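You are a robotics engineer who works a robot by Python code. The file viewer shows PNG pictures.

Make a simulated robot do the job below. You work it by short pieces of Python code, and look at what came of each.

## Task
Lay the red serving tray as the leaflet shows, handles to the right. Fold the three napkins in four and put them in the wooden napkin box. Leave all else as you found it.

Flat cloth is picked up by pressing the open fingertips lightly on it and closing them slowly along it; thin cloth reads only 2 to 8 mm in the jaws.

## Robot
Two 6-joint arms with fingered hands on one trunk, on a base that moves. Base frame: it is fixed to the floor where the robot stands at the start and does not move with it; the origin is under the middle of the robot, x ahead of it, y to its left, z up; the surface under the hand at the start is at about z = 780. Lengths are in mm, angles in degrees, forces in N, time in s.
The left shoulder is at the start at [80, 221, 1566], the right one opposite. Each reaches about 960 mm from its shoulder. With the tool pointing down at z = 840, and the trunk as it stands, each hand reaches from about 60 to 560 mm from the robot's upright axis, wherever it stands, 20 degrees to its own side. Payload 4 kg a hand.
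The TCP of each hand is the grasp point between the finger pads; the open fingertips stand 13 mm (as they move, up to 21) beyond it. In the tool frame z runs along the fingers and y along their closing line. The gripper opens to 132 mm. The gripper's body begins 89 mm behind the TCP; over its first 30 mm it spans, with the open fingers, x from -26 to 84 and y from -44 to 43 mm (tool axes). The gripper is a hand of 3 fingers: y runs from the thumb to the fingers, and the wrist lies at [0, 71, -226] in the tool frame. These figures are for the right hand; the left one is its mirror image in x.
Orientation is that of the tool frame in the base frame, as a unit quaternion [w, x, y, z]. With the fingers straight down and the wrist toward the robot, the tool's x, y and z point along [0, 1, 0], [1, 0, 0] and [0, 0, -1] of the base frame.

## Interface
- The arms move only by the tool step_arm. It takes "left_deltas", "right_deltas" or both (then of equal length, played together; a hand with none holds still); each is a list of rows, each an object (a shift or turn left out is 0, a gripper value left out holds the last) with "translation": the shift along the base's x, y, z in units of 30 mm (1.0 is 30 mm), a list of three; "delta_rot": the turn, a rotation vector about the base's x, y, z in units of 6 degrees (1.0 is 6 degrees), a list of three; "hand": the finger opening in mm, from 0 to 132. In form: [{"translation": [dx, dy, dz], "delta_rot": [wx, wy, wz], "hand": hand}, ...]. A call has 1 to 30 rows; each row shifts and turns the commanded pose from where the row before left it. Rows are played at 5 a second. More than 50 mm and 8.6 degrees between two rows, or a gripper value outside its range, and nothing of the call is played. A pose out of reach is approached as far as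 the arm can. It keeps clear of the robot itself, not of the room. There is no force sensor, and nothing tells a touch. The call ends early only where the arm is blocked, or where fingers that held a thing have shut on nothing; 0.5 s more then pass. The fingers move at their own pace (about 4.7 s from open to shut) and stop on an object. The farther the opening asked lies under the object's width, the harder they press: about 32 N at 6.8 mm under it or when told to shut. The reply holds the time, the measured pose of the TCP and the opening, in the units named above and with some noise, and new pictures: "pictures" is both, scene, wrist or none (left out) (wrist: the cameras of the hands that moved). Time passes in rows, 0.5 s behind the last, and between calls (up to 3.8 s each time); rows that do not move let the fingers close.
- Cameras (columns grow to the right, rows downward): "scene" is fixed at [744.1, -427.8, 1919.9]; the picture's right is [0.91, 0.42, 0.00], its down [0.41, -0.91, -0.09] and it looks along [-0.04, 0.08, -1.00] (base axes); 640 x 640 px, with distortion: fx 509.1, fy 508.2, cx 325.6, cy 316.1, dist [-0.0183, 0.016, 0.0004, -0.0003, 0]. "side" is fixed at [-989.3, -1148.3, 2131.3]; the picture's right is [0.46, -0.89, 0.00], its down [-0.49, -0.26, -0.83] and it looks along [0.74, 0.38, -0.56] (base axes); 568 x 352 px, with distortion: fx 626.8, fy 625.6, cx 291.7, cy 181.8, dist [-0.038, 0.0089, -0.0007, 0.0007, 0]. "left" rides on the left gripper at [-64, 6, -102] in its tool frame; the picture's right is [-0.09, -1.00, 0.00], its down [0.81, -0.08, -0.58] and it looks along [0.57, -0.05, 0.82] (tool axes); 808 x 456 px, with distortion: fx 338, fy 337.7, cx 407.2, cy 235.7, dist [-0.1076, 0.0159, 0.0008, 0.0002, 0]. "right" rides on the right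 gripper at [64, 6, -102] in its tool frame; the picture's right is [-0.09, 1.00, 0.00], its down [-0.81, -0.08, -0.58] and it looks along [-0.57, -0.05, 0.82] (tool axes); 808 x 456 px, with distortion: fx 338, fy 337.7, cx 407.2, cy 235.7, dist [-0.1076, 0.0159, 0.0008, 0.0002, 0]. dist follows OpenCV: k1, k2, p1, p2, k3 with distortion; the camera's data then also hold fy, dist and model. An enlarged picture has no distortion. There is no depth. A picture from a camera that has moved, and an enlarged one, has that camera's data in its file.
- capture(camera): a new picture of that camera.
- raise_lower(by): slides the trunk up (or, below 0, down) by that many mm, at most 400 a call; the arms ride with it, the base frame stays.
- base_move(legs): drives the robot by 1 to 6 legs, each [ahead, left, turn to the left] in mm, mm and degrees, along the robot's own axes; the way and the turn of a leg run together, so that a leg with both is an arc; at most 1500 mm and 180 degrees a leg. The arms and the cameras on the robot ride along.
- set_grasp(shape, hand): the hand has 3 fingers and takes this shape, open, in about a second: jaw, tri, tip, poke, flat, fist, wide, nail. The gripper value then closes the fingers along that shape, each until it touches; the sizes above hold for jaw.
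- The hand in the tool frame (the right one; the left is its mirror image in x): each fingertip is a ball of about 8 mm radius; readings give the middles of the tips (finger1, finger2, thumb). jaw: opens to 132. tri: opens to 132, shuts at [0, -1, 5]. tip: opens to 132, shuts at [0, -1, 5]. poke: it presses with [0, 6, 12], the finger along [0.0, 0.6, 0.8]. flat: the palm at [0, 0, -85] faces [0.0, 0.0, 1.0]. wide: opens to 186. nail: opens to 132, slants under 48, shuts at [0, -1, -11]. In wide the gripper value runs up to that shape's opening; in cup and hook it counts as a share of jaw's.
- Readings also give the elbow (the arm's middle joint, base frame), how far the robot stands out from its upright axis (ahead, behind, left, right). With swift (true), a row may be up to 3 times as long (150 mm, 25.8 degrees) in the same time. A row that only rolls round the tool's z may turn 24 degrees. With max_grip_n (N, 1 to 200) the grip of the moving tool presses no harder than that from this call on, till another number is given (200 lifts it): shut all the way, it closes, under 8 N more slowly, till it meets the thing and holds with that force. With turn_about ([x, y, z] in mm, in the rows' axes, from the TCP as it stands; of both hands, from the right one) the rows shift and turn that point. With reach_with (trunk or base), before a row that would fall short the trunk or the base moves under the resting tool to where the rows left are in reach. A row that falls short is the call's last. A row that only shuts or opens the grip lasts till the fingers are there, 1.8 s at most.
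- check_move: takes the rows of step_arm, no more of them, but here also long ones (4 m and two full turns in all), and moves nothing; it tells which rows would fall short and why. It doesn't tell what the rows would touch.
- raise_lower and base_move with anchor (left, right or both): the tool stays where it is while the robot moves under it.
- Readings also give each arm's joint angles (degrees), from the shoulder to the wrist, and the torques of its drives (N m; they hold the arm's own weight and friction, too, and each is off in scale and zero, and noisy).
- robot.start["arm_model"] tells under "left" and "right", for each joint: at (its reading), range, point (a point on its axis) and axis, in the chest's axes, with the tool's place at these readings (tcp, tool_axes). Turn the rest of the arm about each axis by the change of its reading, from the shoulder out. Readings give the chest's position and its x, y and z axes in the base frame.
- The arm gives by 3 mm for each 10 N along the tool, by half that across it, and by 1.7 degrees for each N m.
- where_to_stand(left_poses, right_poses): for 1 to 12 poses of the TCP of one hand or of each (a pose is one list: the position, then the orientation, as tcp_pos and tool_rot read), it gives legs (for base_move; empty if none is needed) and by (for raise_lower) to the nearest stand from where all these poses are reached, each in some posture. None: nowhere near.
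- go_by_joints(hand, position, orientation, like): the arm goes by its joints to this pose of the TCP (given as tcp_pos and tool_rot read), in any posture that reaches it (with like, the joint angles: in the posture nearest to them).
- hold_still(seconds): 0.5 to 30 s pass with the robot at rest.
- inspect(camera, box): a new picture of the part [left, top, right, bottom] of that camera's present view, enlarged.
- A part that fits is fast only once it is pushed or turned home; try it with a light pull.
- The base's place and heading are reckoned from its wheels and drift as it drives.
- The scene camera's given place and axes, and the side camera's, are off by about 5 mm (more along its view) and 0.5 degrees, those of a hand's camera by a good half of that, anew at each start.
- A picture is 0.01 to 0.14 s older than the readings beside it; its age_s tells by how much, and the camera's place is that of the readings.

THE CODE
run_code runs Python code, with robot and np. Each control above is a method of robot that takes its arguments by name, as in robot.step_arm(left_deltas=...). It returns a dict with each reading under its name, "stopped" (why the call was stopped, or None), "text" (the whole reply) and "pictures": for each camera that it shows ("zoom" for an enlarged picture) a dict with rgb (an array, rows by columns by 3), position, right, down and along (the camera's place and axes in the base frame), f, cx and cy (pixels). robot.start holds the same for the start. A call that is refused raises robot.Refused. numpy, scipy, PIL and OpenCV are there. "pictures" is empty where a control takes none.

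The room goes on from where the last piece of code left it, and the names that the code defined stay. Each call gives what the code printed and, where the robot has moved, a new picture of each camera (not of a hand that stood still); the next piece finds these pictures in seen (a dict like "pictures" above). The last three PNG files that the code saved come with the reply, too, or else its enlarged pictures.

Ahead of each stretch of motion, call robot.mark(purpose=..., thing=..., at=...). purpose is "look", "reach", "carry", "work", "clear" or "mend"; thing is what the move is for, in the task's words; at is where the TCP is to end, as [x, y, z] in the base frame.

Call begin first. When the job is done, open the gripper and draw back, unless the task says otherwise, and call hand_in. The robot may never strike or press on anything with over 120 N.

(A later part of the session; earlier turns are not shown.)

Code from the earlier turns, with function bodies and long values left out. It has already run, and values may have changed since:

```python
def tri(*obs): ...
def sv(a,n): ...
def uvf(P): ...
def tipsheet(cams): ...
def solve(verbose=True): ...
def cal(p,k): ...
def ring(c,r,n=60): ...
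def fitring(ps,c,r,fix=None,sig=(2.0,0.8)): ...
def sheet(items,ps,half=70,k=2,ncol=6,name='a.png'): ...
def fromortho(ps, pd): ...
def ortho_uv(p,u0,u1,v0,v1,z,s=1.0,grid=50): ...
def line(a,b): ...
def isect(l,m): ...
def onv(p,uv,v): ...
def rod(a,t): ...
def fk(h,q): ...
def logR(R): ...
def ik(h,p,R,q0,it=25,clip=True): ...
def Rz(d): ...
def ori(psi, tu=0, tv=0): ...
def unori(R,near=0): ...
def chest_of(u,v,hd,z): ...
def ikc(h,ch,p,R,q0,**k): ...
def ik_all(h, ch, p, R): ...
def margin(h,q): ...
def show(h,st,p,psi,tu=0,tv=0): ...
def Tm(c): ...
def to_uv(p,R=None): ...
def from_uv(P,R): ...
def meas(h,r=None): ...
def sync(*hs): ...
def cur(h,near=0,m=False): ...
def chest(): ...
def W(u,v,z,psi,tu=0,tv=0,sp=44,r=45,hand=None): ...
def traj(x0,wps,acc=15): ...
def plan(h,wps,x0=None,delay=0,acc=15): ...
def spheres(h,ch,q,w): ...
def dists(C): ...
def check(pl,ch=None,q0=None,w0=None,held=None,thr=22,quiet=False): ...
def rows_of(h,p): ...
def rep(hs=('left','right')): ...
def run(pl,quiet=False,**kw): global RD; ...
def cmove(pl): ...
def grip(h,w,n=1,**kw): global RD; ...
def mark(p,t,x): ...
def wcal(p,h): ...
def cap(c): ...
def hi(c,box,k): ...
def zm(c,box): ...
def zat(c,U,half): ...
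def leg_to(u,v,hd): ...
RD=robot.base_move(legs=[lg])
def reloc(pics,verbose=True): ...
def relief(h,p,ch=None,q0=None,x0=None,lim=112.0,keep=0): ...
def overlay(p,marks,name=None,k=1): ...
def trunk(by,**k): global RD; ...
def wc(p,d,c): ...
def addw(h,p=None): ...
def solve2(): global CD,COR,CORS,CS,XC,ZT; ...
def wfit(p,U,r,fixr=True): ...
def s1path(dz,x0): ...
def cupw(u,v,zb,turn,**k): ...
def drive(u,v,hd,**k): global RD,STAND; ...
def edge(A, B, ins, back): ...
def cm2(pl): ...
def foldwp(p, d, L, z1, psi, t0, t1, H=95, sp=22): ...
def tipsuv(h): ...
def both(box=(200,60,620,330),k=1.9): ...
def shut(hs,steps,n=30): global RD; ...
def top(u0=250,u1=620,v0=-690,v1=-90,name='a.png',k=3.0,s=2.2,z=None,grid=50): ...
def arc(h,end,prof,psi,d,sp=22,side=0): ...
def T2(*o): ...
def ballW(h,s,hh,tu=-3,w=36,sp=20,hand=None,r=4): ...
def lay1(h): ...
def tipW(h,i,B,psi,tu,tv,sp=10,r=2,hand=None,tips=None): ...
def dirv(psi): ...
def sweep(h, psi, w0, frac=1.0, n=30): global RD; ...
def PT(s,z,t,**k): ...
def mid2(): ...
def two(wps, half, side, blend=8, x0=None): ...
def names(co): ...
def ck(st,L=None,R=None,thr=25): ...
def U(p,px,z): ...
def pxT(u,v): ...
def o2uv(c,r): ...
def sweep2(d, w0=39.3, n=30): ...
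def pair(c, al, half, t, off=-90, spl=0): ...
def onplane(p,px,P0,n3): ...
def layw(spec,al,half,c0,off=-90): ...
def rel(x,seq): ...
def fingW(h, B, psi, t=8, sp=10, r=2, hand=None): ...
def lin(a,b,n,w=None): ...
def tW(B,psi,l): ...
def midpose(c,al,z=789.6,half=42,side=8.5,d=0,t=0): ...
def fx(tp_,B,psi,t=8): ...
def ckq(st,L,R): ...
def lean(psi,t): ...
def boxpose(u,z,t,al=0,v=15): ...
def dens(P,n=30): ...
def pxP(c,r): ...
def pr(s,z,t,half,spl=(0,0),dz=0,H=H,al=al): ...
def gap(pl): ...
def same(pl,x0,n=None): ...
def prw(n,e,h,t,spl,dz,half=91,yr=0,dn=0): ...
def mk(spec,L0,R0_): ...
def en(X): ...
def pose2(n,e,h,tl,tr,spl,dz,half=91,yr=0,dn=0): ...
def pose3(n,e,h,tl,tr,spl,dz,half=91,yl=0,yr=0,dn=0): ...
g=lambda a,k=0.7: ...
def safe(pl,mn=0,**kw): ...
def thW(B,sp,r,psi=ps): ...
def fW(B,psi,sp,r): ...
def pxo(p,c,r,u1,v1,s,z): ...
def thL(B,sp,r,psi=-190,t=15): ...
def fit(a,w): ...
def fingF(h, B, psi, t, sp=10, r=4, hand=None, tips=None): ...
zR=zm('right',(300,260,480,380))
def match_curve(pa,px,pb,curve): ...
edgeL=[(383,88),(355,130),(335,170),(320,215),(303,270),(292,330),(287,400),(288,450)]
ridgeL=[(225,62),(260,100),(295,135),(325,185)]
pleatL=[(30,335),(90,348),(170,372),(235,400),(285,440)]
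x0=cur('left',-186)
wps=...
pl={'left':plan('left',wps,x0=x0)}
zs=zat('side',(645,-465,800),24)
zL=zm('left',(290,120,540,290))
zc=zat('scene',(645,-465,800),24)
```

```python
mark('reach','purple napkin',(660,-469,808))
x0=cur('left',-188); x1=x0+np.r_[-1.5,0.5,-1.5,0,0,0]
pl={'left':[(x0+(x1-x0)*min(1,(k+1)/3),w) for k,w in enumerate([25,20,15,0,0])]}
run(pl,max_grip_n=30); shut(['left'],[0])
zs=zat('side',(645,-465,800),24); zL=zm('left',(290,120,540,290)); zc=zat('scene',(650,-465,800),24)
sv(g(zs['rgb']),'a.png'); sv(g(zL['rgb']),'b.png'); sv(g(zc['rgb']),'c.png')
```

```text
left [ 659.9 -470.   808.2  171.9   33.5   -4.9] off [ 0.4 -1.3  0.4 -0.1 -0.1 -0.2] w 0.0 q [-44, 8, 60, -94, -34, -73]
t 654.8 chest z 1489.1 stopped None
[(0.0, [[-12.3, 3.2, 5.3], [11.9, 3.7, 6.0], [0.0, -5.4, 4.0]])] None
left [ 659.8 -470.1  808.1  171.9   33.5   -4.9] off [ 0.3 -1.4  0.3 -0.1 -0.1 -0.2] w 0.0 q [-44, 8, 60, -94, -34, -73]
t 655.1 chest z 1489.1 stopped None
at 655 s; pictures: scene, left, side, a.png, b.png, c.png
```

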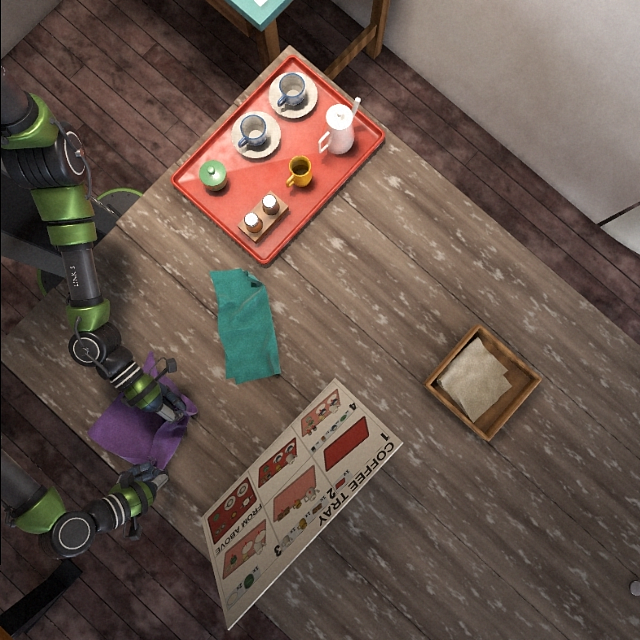

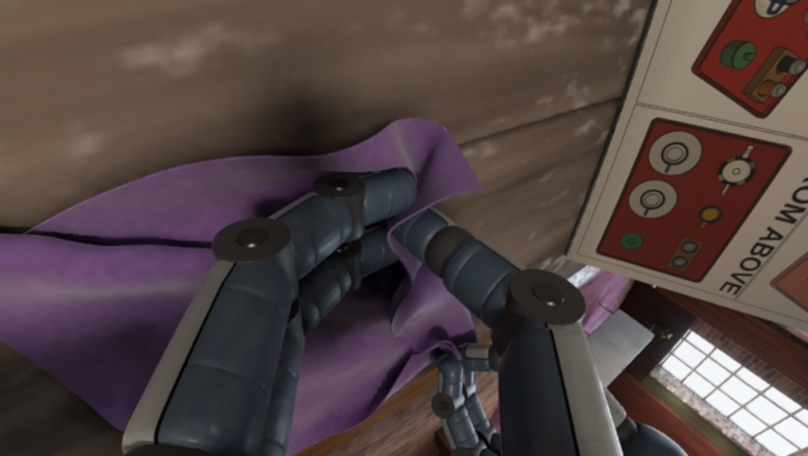

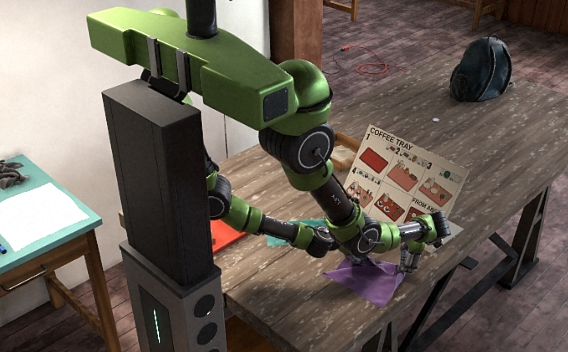

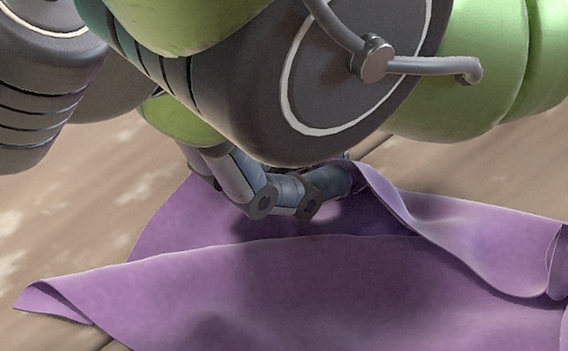

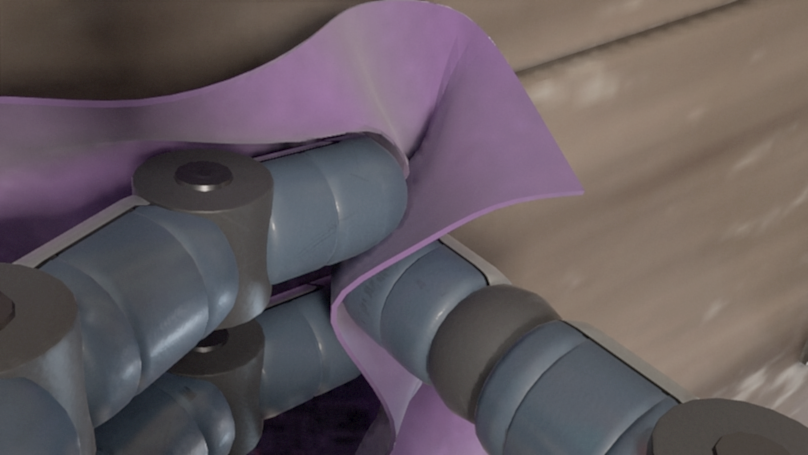

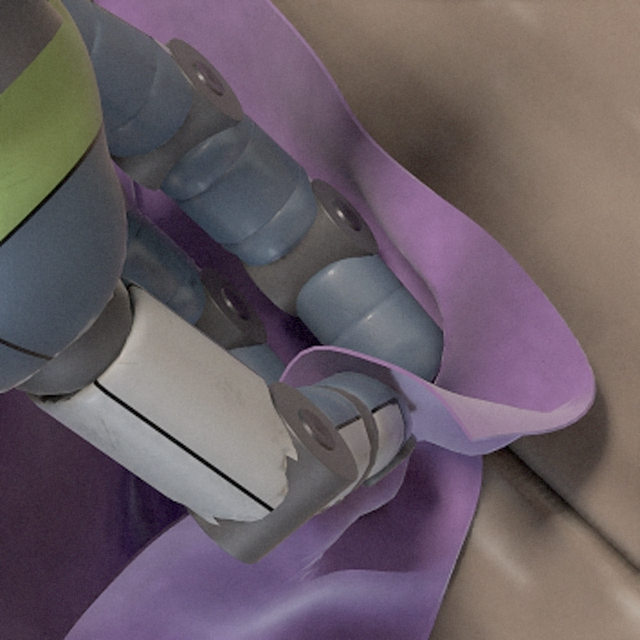

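```python
zL=zm('left',(385,300,515,390)); zs=zat('side',(680,-590,800),18); zR=zm('right',(300,130,620,310))
sv(g(zL['rgb'],0.6),'a.png'); sv(g(zs['rgb'],0.7),'b.png'); sv(g(zR['rgb']),'c.png')
```

```text
at 656 s; pictures: a.png, b.png, c.png
```

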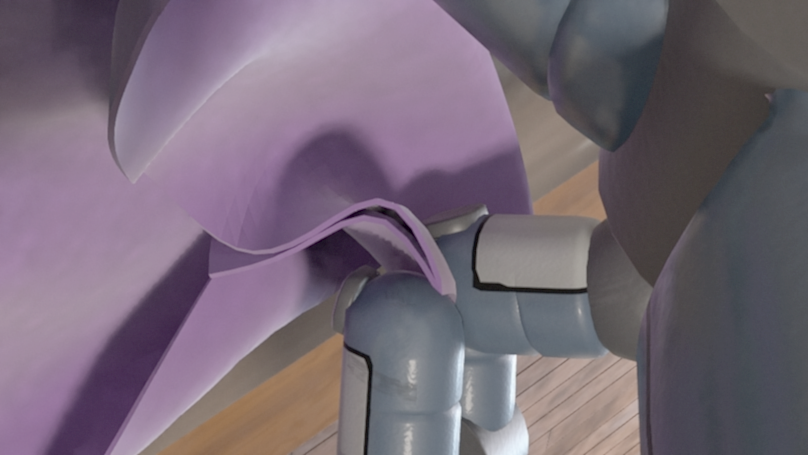

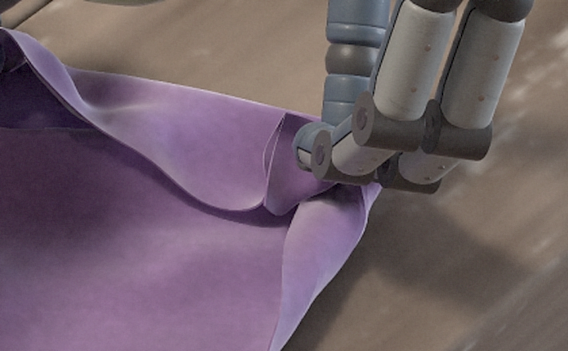

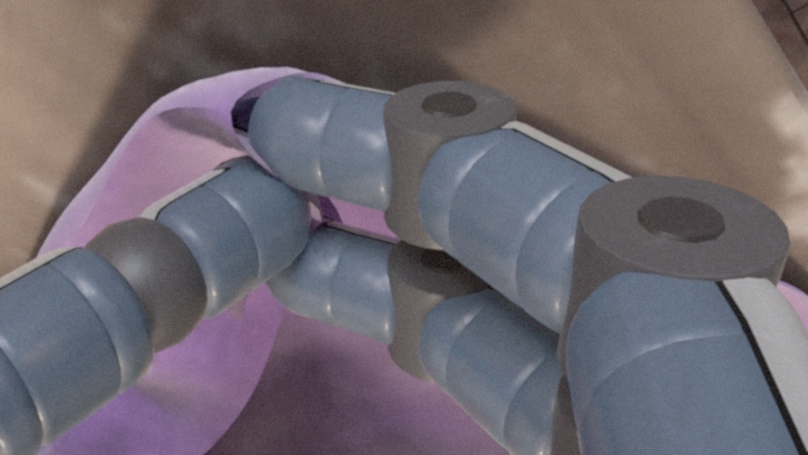

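```python
x0=cur('right',-130)
p=[(x0.copy(),w) for w in (14,22,30)]+plan('right',[W(702,-599,824,-132,-8,9,sp=8,r=3,hand=30),W(690,-600,850,-145,4,6,sp=16,r=7,hand=30)],x0=x0)
pl={'right':p}; safe(pl)
mark('mend','purple napkin',(690,-600,850)); run(pl)
zL=zm('left',(350,270,540,400)); zs=zat('side',(680,-590,800),22); 
sv(g(zL['rgb'],0.6),'a.png'); sv(g(zs['rgb'],0.7),'b.png'); p=top(500,790,-690,-400,'c.png',k=4,s=2.8)
```

```text
right rows 13 ik err 0.0 margin 32 @0 [9, 25, 48, 46, -67, 110] max step 4 end [7, 8, 79, 38, -56, 126]
  near: {'l:table': (12, 'tip', 0), 'r:table': (14, 'tip', 2)} arms (84, 'fing', 'fing', 3)
right [ 690.1 -599.8  849.  -144.8    3.7    6.1] off [ 0.1  0.2 -1.   0.2 -0.3  0.1] w 28.8 q [7, 7, 80, 38, -56, 126]
t 659.7 chest z 1489.1 stopped None
at 660 s; pictures: scene, right, side, a.png, b.png, c.png
```

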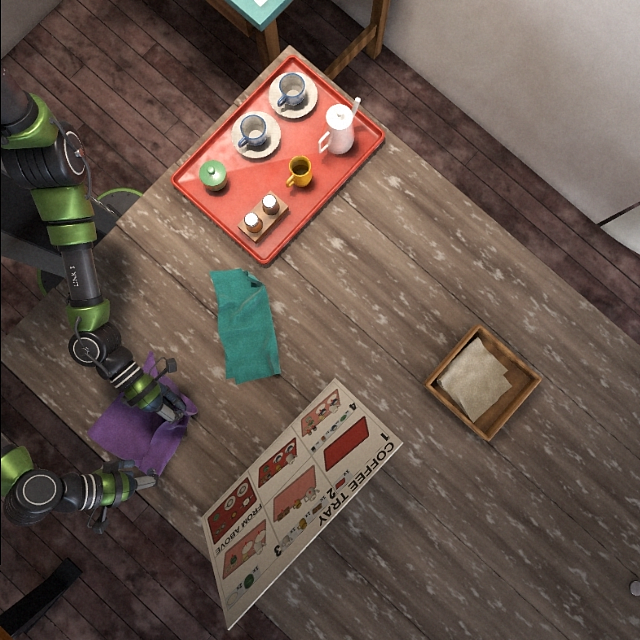

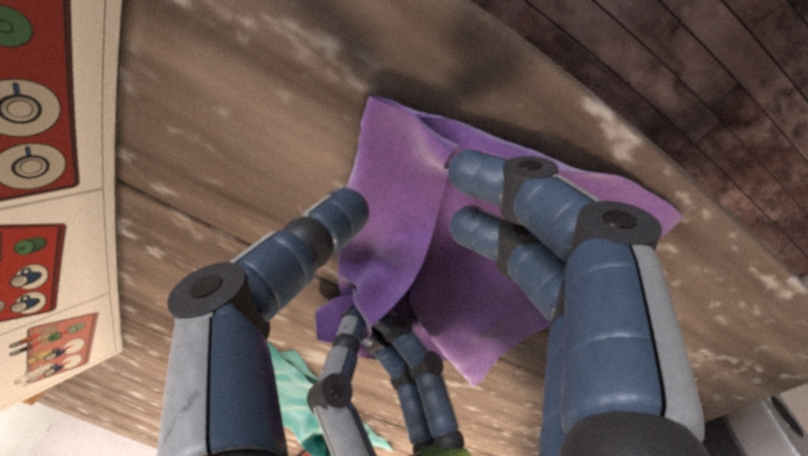

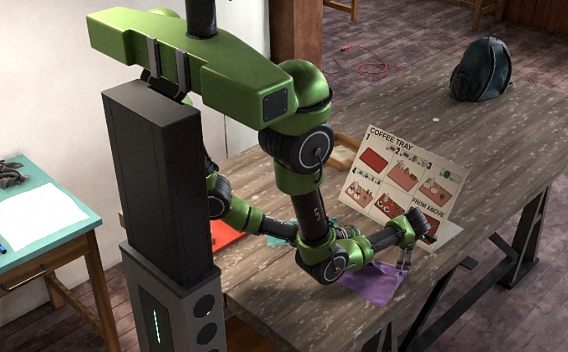

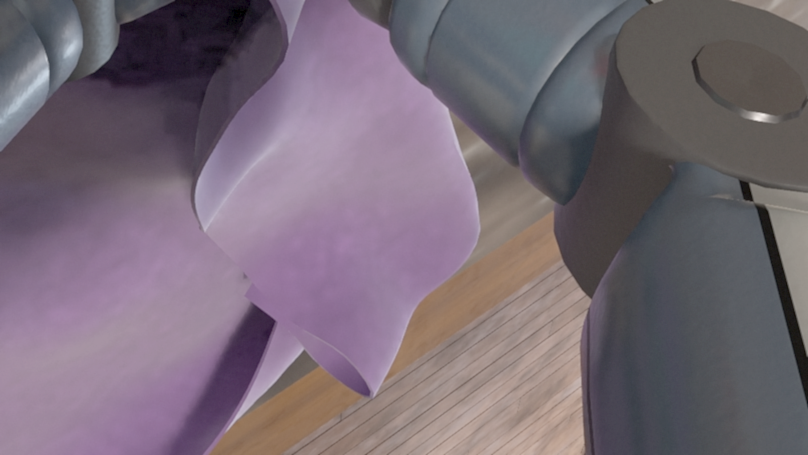

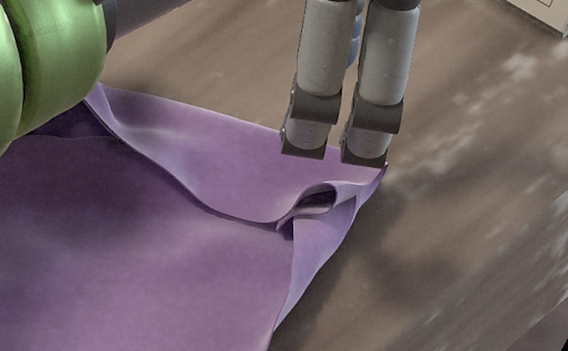

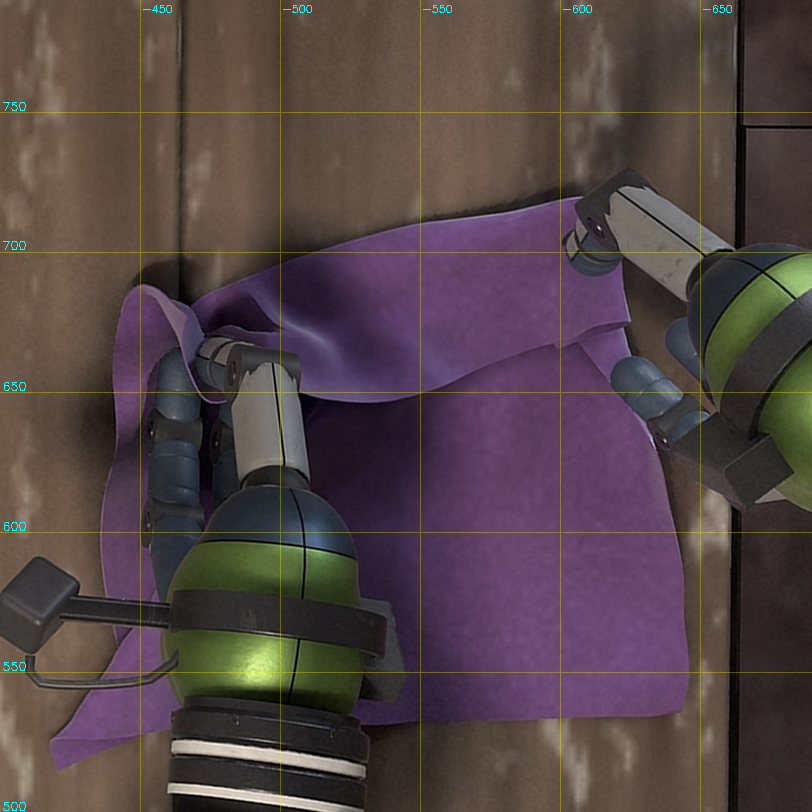

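```python
print(RD['right_fingertips'])
xl=cur('left',-188); xr=cur('right',-145)
pl={'left':plan('left',[W(666,-458,830,-186,33,-4,sp=12,r=3),W(680,-444,856,-183,30,-2,sp=12,r=3)],x0=xl),
    'right':plan('right',[fingF('right',(630,-580,822),-168,33,sp=22,r=7)],x0=xr)}
print([len(p) for p in pl.values()])
safe(pl); cm2(pl)
pl2={'left':pl['left'],'right':plan('right',[fingF('right',(630,-580,822),-168,33,sp=22,r=7),fingF('right',(680,-575,794),-168,34),fingF('right',(685,-625,797),-168,34)],x0=xr)}
check(pl2); cm2(pl2)
```

```text
[[11.4, 23.2, 5.3], [-10.8, 23.3, 6.0], [0.7, -24.4, 3.6]]
[6, 11]
left rows 6 ik err 0.0 margin 45 @0 [-43, 8, 61, -93, -34, -75] max step 6 end [-40, 7, 72, -72, -36, -97]
right rows 11 ik err 0.0 margin 45 @2 [6, 1, 84, 39, -46, 127] max step 11 end [0, -13, 88, 79, -12, 98]
  near: {'l:table': (15, 'tip', 0)} arms (43, 'wrist', 'wrist', 10)
every row is in reach
left fingertips at the last pose, as now bent (base frame): [[529.0, -613.0, 850.0], [521.0, -635.0, 849.0], [531.0, -626.0, 855.0]]
right fingertips at the last pose, as now bent (base frame): [[438.0, -750.0, 822.0], [440.0, -726.0, 821.0], [478.0, -741.0, 848.0]]
left rows 6 ik err 0.0 margin 45 @0 [-43, 8, 61, -93, -34, -75] max step 6 end [-40, 7, 72, -72, -36, -97]
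right rows 21 ik err 0.0 margin 45 @2 [6, 1, 84, 39, -46, 127] max step 12 end [8, -3, 73, 98, -19, 76]
  near: {'l:table': (15, 'tip', 0), 'r:table': (5, 'tip', 15)} arms (40, 'wrist', 'wrist', 12)
every row is in reach
left fingertips at the last pose, as now bent (base frame): [[529.0, -613.0, 850.0], [521.0, -635.0, 849.0], [531.0, -626.0, 855.0]]
right fingertips at the last pose, as now bent (base frame): [[478.0, -809.0, 796.0], [480.0, -785.0, 796.0], [517.0, -800.0, 824.0]]
at 660 s; pictures: scene, side
```

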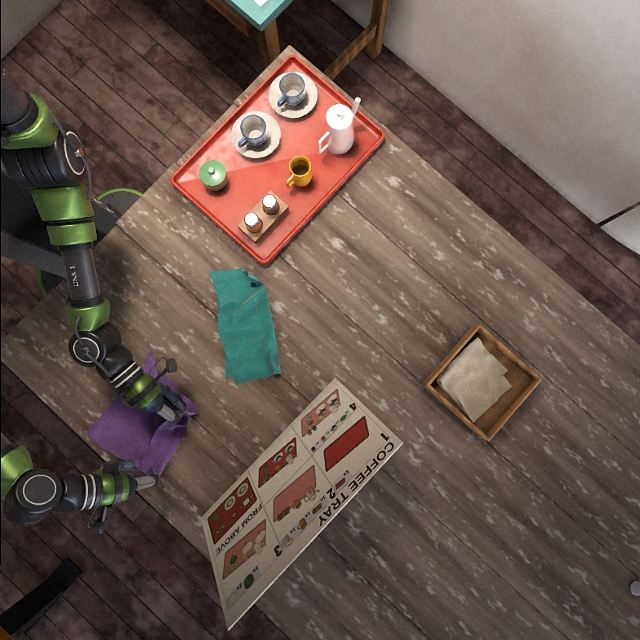

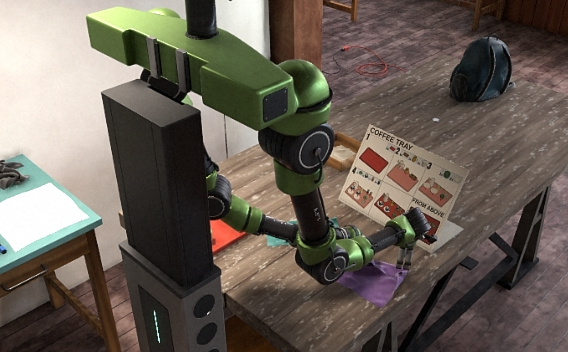

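```python
mark('work','purple napkin',(680,-444,856)); run({'left':pl['left']})
zR=zm('right',(280,60,640,300)); zs=zat('side',(670,-570,800),28); 
sv(g(zR['rgb'],0.8),'a.png'); sv(g(zs['rgb'],0.7),'b.png'); p=top(480,790,-690,-380,'c.png',k=4,s=2.8)
```

```text
left [ 680.  -445.   856.1  176.9   30.1   -1.9] off [ 0.  -1.   0.1 -0.1  0.1  0.1] w 0.0 q [-40, 6, 73, -72, -36, -98]
t 661.4 chest z 1489.1 stopped None
at 662 s; pictures: scene, left, side, a.png, b.png, c.png
```

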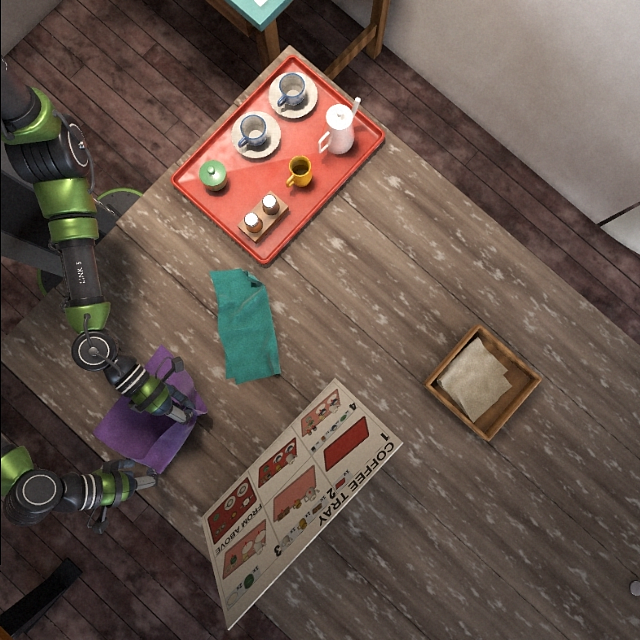

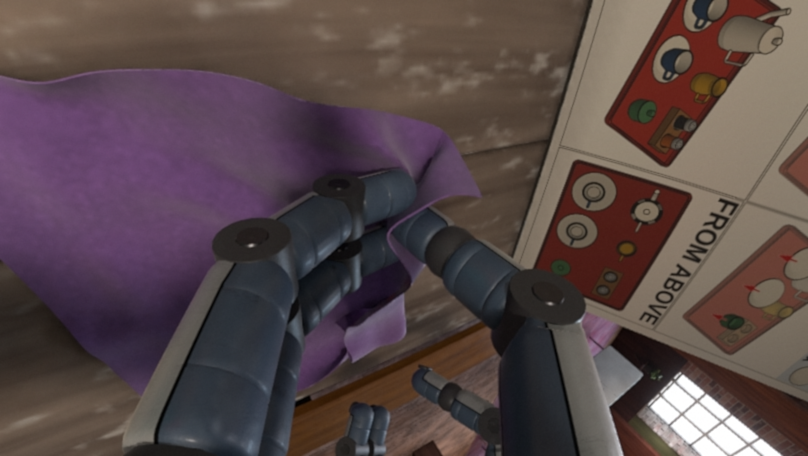

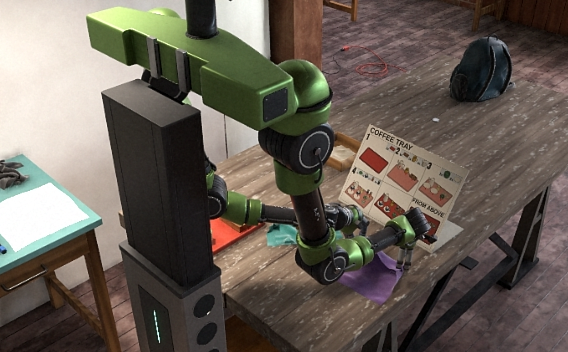

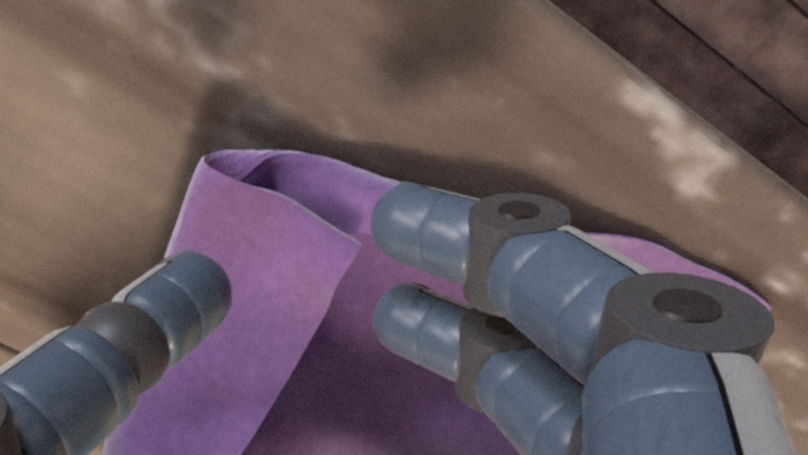

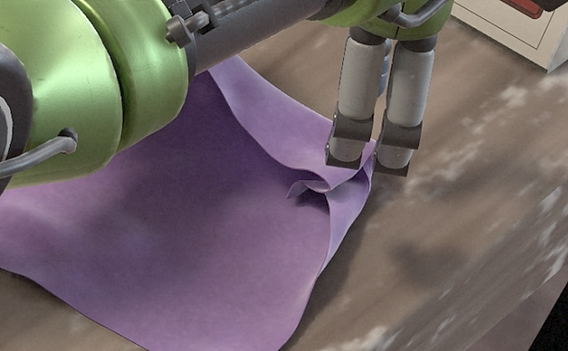

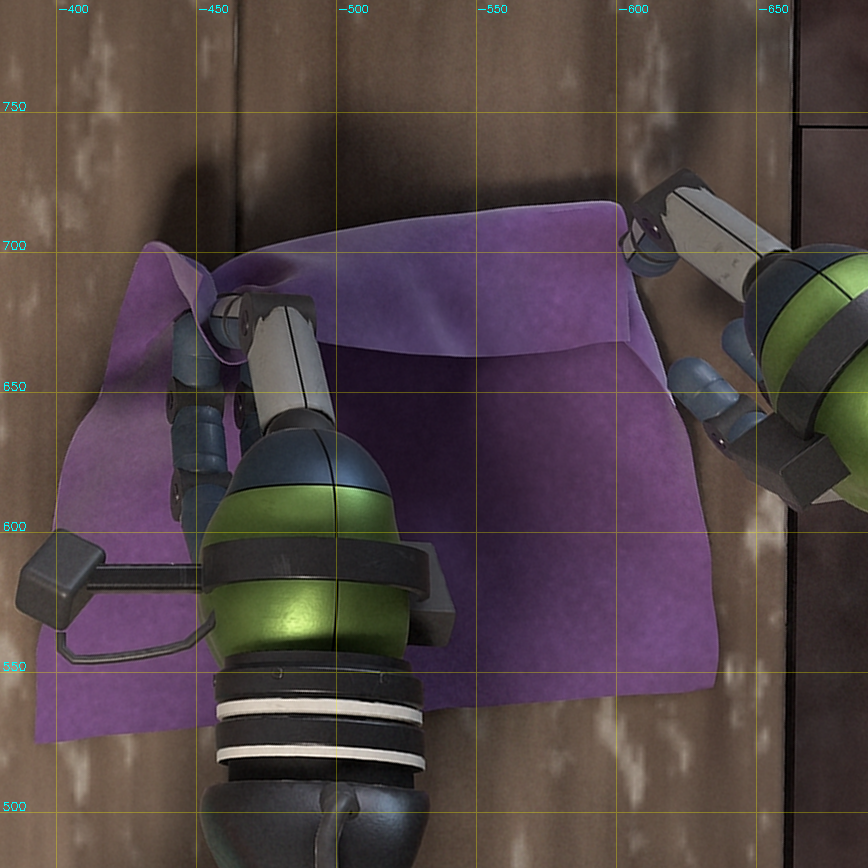

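```python
zs=zat('side',(680,-590,800),14); zL=zm('left',(300,280,440,390)); zc=zat('scene',(685,-585,800),14)
sv(g(zs['rgb'],0.7),'a.png'); sv(g(zL['rgb'],0.55),'b.png'); sv(g(zc['rgb'],0.7),'c.png')
```

```text
at 662 s; pictures: a.png, b.png, c.png
```

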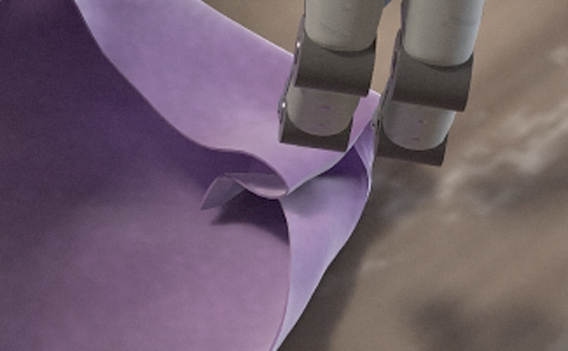

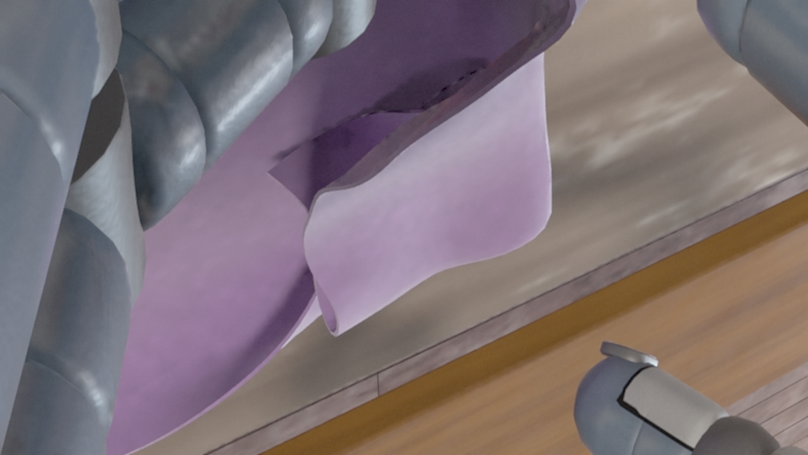

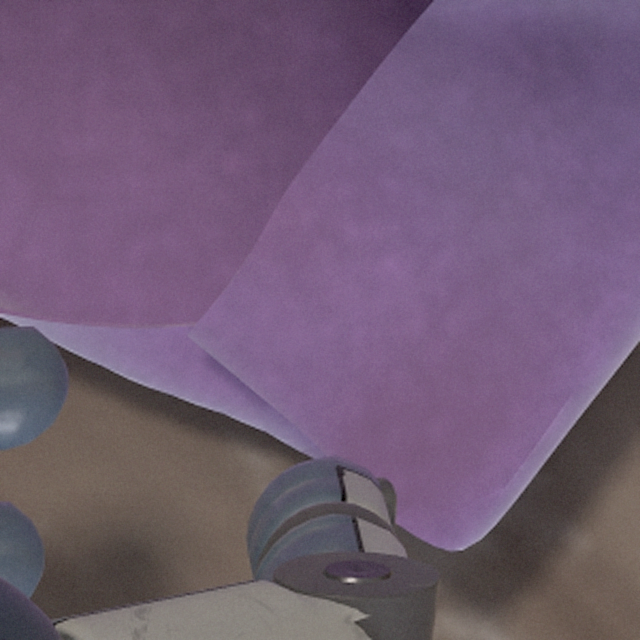

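```python
print('B',T2((zs,(201,209)),(zL,(268,171))))
print('loop',T2((zs,(287,192)),(zL,(335,334)),(zc,(189,334))))
print('apex',T2((zs,(380,95)),(zc,(460,550))))
eC=[(189,334),(235,275),(290,185),(350,105),(433,0)]
for px in [(245,152),(205,148),(170,125),(135,88),(100,48)]: print(px,match_curve(zs,px,zc,eC))
print('flange', match_curve(zs,(290,250),zc,[(0,315),(60,323),(130,327),(189,322)]), match_curve(zs,(283,205),zc,[(0,315),(60,323),(130,327),(189,322),(260,310)]))
```

```text
B (array([ 670.4, -572.2,  787.2]), [0.2, 0.2])
loop (array([ 672.4, -595.8,  807.6]), [0.8, 1.0, 0.2])
apex (array([ 718.9, -591.4,  806.9]), [1.1, 1.1])
(245, 152) (0.2, array([ 671.7, -582.3,  811.9]), array([243., 262.]))
(205, 148) (0.2, array([ 669.1, -572.4,  808.8]), array([287., 190.]))
(170, 125) (0.2, array([ 668.3, -561.9,  810.4]), array([332., 129.]))
(135, 88) (0.2, array([ 668.3, -550.1,  815.5]), array([379.,  68.]))
(100, 48) (0.0, array([ 668.5, -538.5,  821.5]), array([425.,  10.]))
flange (0.0, array([ 657.3, -607.6,  804.7]), array([ 57., 323.])) (0.0, array([ 656.3, -604.6,  818.4]), array([ 30., 319.]))
at 662 s; pictures: none, as the robot has not moved
```

```python
T48=[[11.5,32.2,5.3],[-11.3,32.2,5.5],[0.5,-33,3.8]]
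xl=cur('left',-183); xr=cur('right',-145)
for psi in (-168,-162,-156):
    wr=[fingF('right',(642,-572,828),psi,32,sp=24,r=7,hand=48,tips=T48),fingF('right',(650,-563,802),psi,34,sp=12,r=3,tips=T48),fingF('right',(686,-555,800.5),psi,34,sp=9,r=2,tips=T48)]
    pl={'right':plan('right',wr,x0=xr)}
    print(psi); check(pl)
for x,w in pl['right']:
    T=x[:3]+np.array(T48)@ori(*x[3:]).T; print(x.round(0),T[:2].mean(0).round(0),T[2].round(0),w)
```

```text
-168
right rows 16 ik err 0.0 margin 42 @4 [3, -3, 87, 41, -34, 130] max step 19 end [-4, -2, 74, 105, -8, 72]
  near: {'r:table': (11, 'tip', 15)} arms (20, 'wrist', 'wrist', 15)
-162
right rows 15 ik err 0.0 margin 46 @0 [7, 7, 80, 38, -54, 126] max step 10 end [-1, -2, 73, 96, -16, 80]
  near: {'r:table': (11, 'tip', 14)} arms (37, 'wrist', 'wrist', 14)
-156
right rows 15 ik err 0.0 margin 46 @0 [7, 7, 80, 39, -55, 126] max step 8 end [1, -1, 72, 92, -24, 81]
  near: {'r:table': (11, 'tip', 14)} arms (53, 'wrist', 'wrist', 14)
[ 689. -598.  850. -146.    5.    6.] [ 663. -616.  840.] [ 716. -580.  851.] 48
[ 686. -593.  850. -147.    8.    7.] [ 660. -610.  839.] [ 714. -576.  852.] 48
[ 682. -588.  850. -149.   12.    8.] [ 656. -603.  837.] [ 710. -571.  855.] 48
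[ 678. -582.  850. -150.   16.    9.] [ 653. -597.  835.] [ 706. -567.  857.] 48
[ 674. -577.  850. -152.   19.   10.] [ 650. -590.  833.] [ 703. -562.  859.] 48
[ 670. -571.  850. -153.   23.   11.] [ 647. -583.  831.] [ 699. -557.  861.] 48
[ 667. -566.  850. -155.   27.   12.] [ 644. -577.  829.] [ 695. -553.  863.] 48
[ 665. -562.  848. -156.   29.   13.] [ 643. -572.  826.] [ 693. -550.  862.] 48
[ 668. -558.  837. -156.   30.   13.] [ 646. -568.  815.] [ 695. -546.  852.] 48
[ 671. -554.  827. -156.   31.   14.] [ 649. -564.  805.] [ 698. -543.  843.] 48
[ 678. -552.  824. -156.   31.   14.] [ 656. -562.  802.] [ 705. -540.  840.] 48
[ 686. -550.  824. -156.   31.   14.] [ 664. -560.  801.] [ 713. -539.  839.] 48
[ 694. -548.  824. -156.   31.   14.] [ 673. -558.  801.] [ 721. -537.  839.] 48
[ 702. -546.  823. -156.   31.   14.] [ 681. -556.  801.] [ 729. -535.  839.] 48
[ 708. -545.  823. -156.   31.   14.] [ 686. -555.  800.] [ 735. -534.  838.] 48
at 662 s; pictures: none, as the robot has not moved
```

```python
psi=-162
wr=[fingF('right',(640,-568,828),psi,32,sp=24,r=7,hand=48,tips=T48),fingF('right',(650,-559,802),psi,34,sp=12,r=3,tips=T48),fingF('right',(685,-549,801),psi,34,sp=9,r=2,tips=T48)]
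pl={'right':plan('right',wr,x0=xr)}; safe(pl,25); cm2(pl)
mark('reach','purple napkin',pl['right'][-1][0][:3]); run(pl)
zs=zat('side',(680,-570,800),22); zR=zm('right',(280,60,640,300)); zc=zat('scene',(680,-570,800),26)
sv(g(zs['rgb'],0.7),'a.png'); sv(g(zR['rgb'],0.7),'b.png'); sv(g(zc['rgb'],0.7),'c.png'); print(tipsuv('right').round(1))
```

```text
right rows 15 ik err 0.0 margin 46 @1 [6, 4, 82, 40, -50, 126] max step 11 end [-2, -2, 74, 96, -15, 80]
  near: {'r:table': (11, 'tip', 14)} arms (31, 'wrist', 'wrist', 14)
every row is in reach
right fingertips at the last pose, as now bent (base frame): [[508.0, -736.0, 806.0], [508.0, -712.0, 805.0], [546.0, -723.0, 833.0]]
right [ 707.5 -541.2  822.5 -161.9   32.    10.5] off [-0.   0.4 -1.   0.1 -0.3  0. ] w 46.8 q [-3, -2, 74, 94, -15, 81]
t 665.3 chest z 1489.1 stopped None
[[ 688.3 -560.3  800.6]
 [ 681.5 -536.4  799.8]
 [ 735.2 -531.8  837.6]]
at 665 s; pictures: scene, right, side, a.png, b.png, c.png
```

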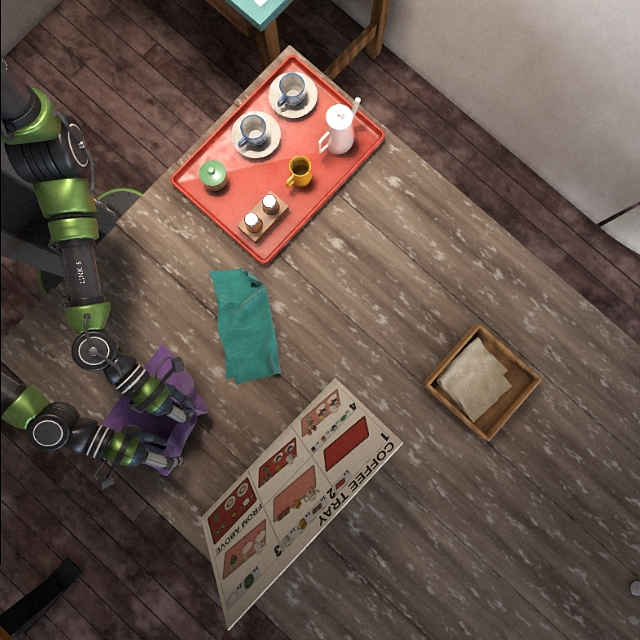

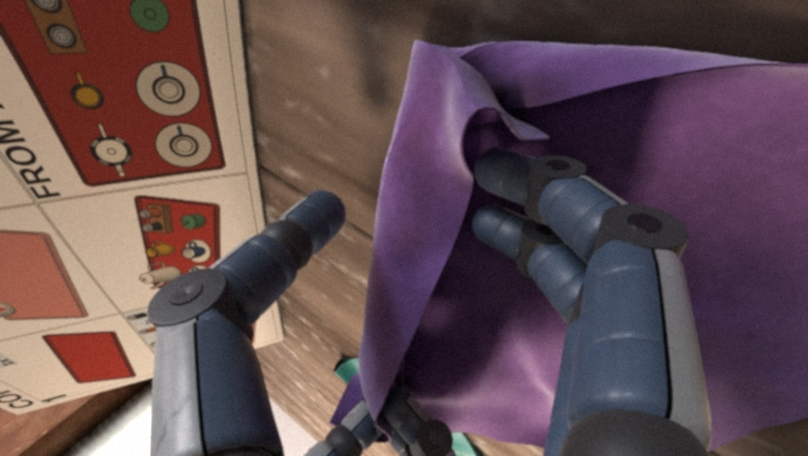

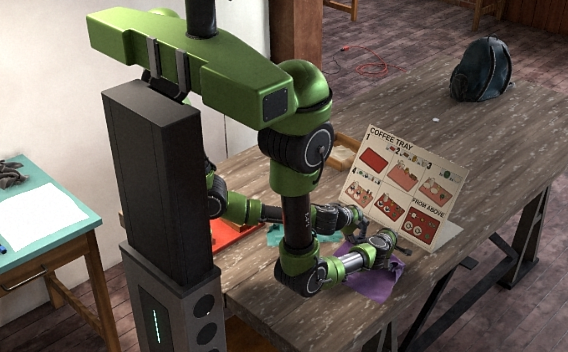

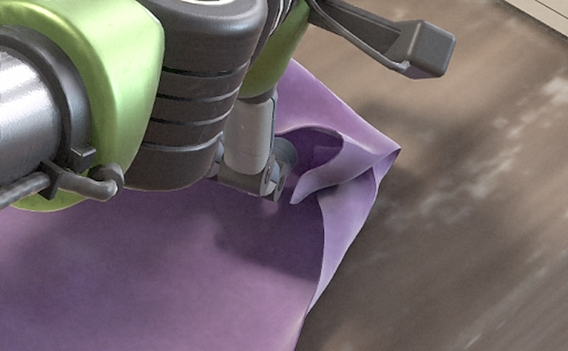

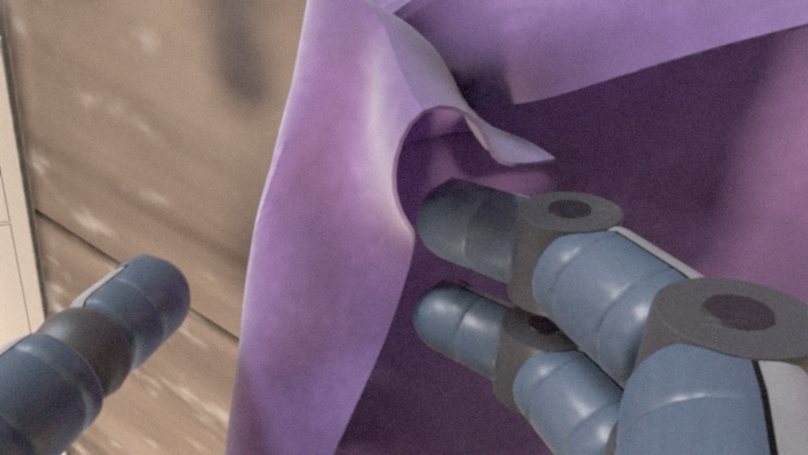

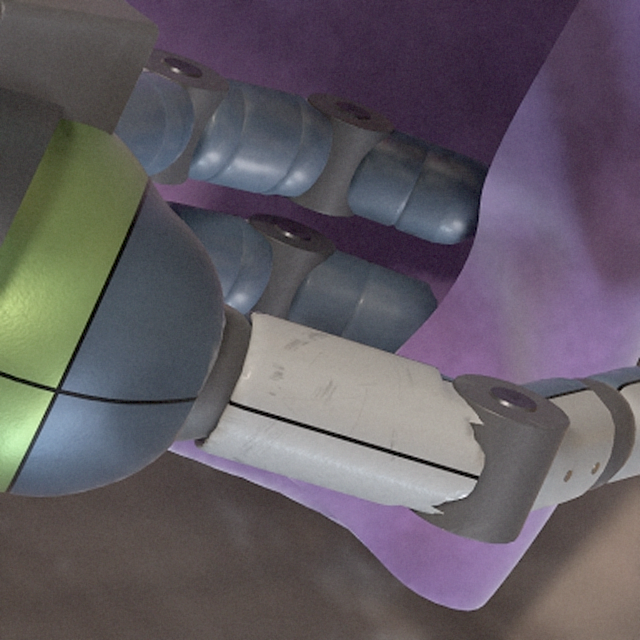

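```python
print('B',T2((zs,(290,203)),(zR,(555,158))))
eR=[(335,450),(375,355),(405,290),(414,240),(398,205),(395,175),(403,140),(420,115),(445,106),(468,115),(485,140),(500,163),(530,163),(555,158)]
for px in [(277,136),(295,129),(315,127),(332,130),(343,136),(340,152),(322,165),(303,174),(296,190)]: print(px,match_curve(zs,px,zR,eR))
print('apex',T2((zs,(401,149)),(zc,(478,608))))
print('edge left', match_curve(zc,(482,205),zR,eR), match_curve(zc,(530,85),zR,eR))
```

```text
B (array([ 674.4, -577.5,  797.4]), [0.1, 0.1])
(277, 136) (0.0, array([ 689.8, -558.2,  810.9]), array([413., 238.]))
(295, 129) (0.0, array([ 689.7, -566.1,  819.5]), array([406., 222.]))
(315, 127) (0.2, array([ 691.8, -573.8,  824. ]), array([396., 188.]))
(332, 130) (0.0, array([ 692. , -581.7,  827. ]), array([401., 149.]))
(343, 136) (0.0, array([ 690.3, -588. ,  828.9]), array([419., 116.]))
(340, 152) (0.4, array([ 689.7, -587.7,  820.9]), array([445., 106.]))
(322, 165) (0.0, array([ 700.8, -573.6,  798.2]), array([416., 121.]))
(303, 174) (0.0, array([ 681.4, -577.5,  808.1]), array([498., 161.]))
(296, 190) (0.0, array([ 685.9, -572.4,  793.6]), array([492., 150.]))
apex (array([ 732.7, -589.3,  796.2]), [0.2, 0.2])
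edge left (0.0, array([ 687.6, -532.3,  814.3]), array([380., 345.])) (4.0, array([ 683.4, -508.3,  827.5]), array([335., 450.]))
at 665 s; pictures: none, as the robot has not moved
```

```python
xr=cur('right',-162)
wr=[fingF('right',(694,-562,808),-165,35,sp=7,r=2),fingF('right',(702,-600,813),-172,36,sp=8,r=2)]
pl={'right':plan('right',wr,x0=xr)}; safe(pl,25); cm2(pl)
mark('work','purple napkin',pl['right'][-1][0][:3]); run(pl)
zs=zat('side',(690,-595,805),22); zR=zm('right',(280,60,640,300)); zL=zm('left',(300,270,520,410))
sv(g(zs['rgb'],0.7),'a.png'); sv(g(zR['rgb'],0.7),'b.png'); sv(g(zL['rgb'],0.6),'c.png'); print(tipsuv('right').round(1))
```

```text
right rows 10 ik err 0.0 margin 57 @9 [2, -2, 74, 107, -10, 71] max step 2 end [2, -2, 74, 107, -10, 71]
  near: {'r:table': (13, 'tip', 0)} arms (32, 'wrist', 'wrist', 0)
every row is in reach
right fingertips at the last pose, as now bent (base frame): [[500.0, -790.0, 813.0], [504.0, -766.0, 812.0], [553.0, -786.0, 852.0]]
right [ 724.8 -596.1  835.5 -171.8   35.5    5.2] off [ 0.2  0.9 -0.7  0.2 -0.1  0.2] w 46.8 q [2, -2, 75, 105, -10, 72]
t 667.7 chest z 1489.1 stopped None
[[ 703.5 -611.6  812.7]
 [ 700.9 -586.8  812. ]
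 [ 753.1 -591.7  851.7]]
at 668 s; pictures: scene, right, side, a.png, b.png, c.png
```

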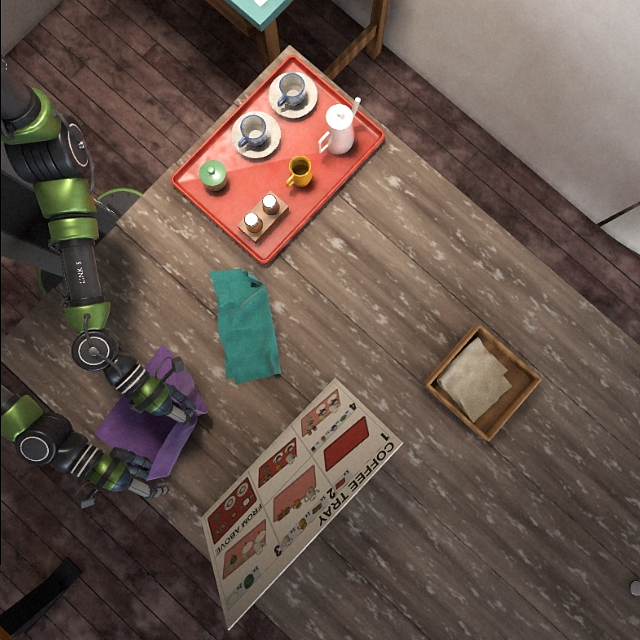

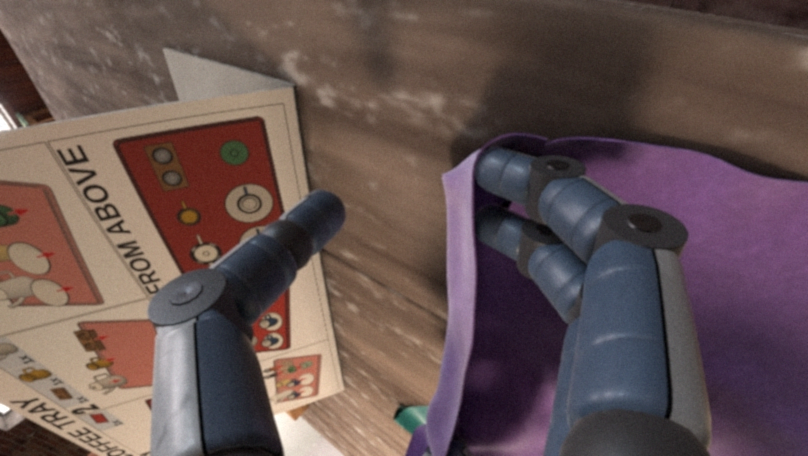

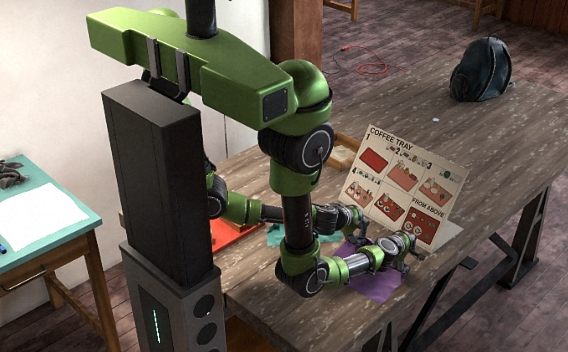

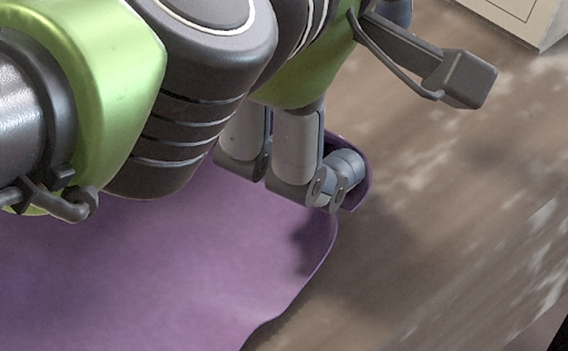

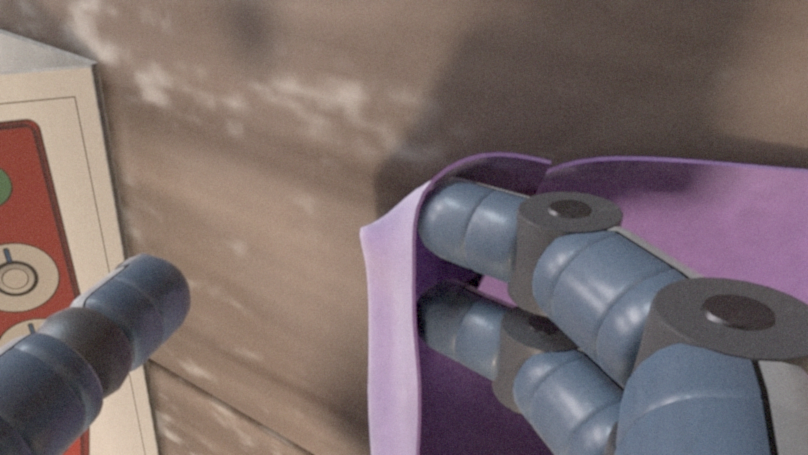

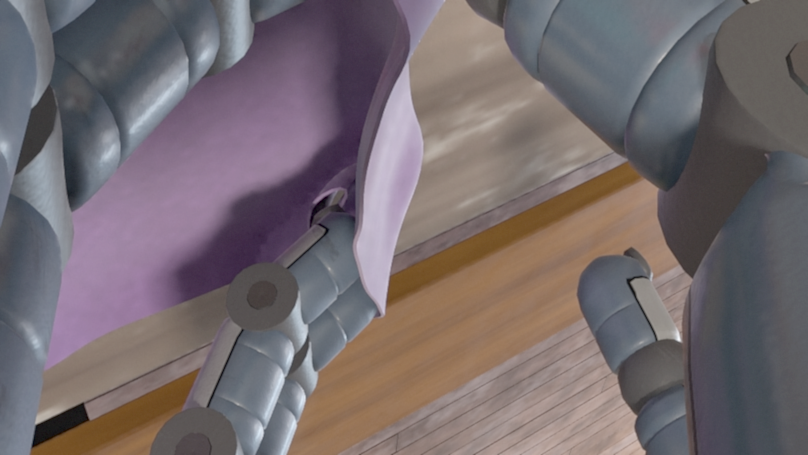

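```python
def tool(h,X):
    P,R=to_uv(*meas(h)); return ((np.array(X)-P)@R).round(1)
zc=zat('scene',(700,-590,805),22)
eR=[(420,450),(420,380),(417,310),(414,240),(418,205),(432,180),(460,160),(490,153),(520,155),(551,162)]
X,e=T2((zs,(352,211)),(zR,(551,162))); print('B',X,e,tool('right',X))
for px in [(328,132),(345,140),(360,153),(368,172),(368,192)]:
    r=match_curve(zs,px,zR,eR); print(px,r,tool('right',r[1]))
for px in [(365,150),(357,230),(361,272),(380,312)]:
    r=match_curve(zL,px,zR,eR); print('L',px,r,tool('right',r[1]))
sv(g(zc['rgb']),'a.png')
```

```text
B [ 686.7 -627.   812.4] [0.2, 0.2] [25.2 47.6 -6. ]
(328, 132) (0.0, array([ 699. , -604.6,  831.4]), array([416., 292.])) [  4.7  24.1 -12.4]
(345, 140) (0.2, array([ 701.2, -611.4,  830. ]), array([415., 254.])) [ 11.8  23.9 -10.5]
(360, 153) (0.2, array([ 704.1, -617. ,  825.2]), array([417., 212.])) [17.7 25.  -5.5]
(368, 172) (0.0, array([ 703.5, -622.1,  818.7]), array([440., 174.])) [22.7 29.9 -1. ]
(368, 192) (0.4, array([ 696.9, -626.9,  815.7]), array([487., 154.])) [26.5 37.5 -2.8]
L (365, 150) (1.8, array([ 718.7, -589.7,  791.7]), array([414., 240.])) [-7.1 29.8 32.5]
L (357, 230) (0.0, array([ 706. , -588.8,  812.7]), array([417., 300.])) [-9.9 27.6  8.2]
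L (361, 272) (0.0, array([ 703.6, -594.9,  819.5]), array([416., 296.])) [-4.2 26.2  0.8]
L (380, 312) (2.4, array([ 706.2, -609.2,  822.8]), array([414., 240.])) [10.3 23.9 -1.6]
at 668 s; pictures: a.png
```

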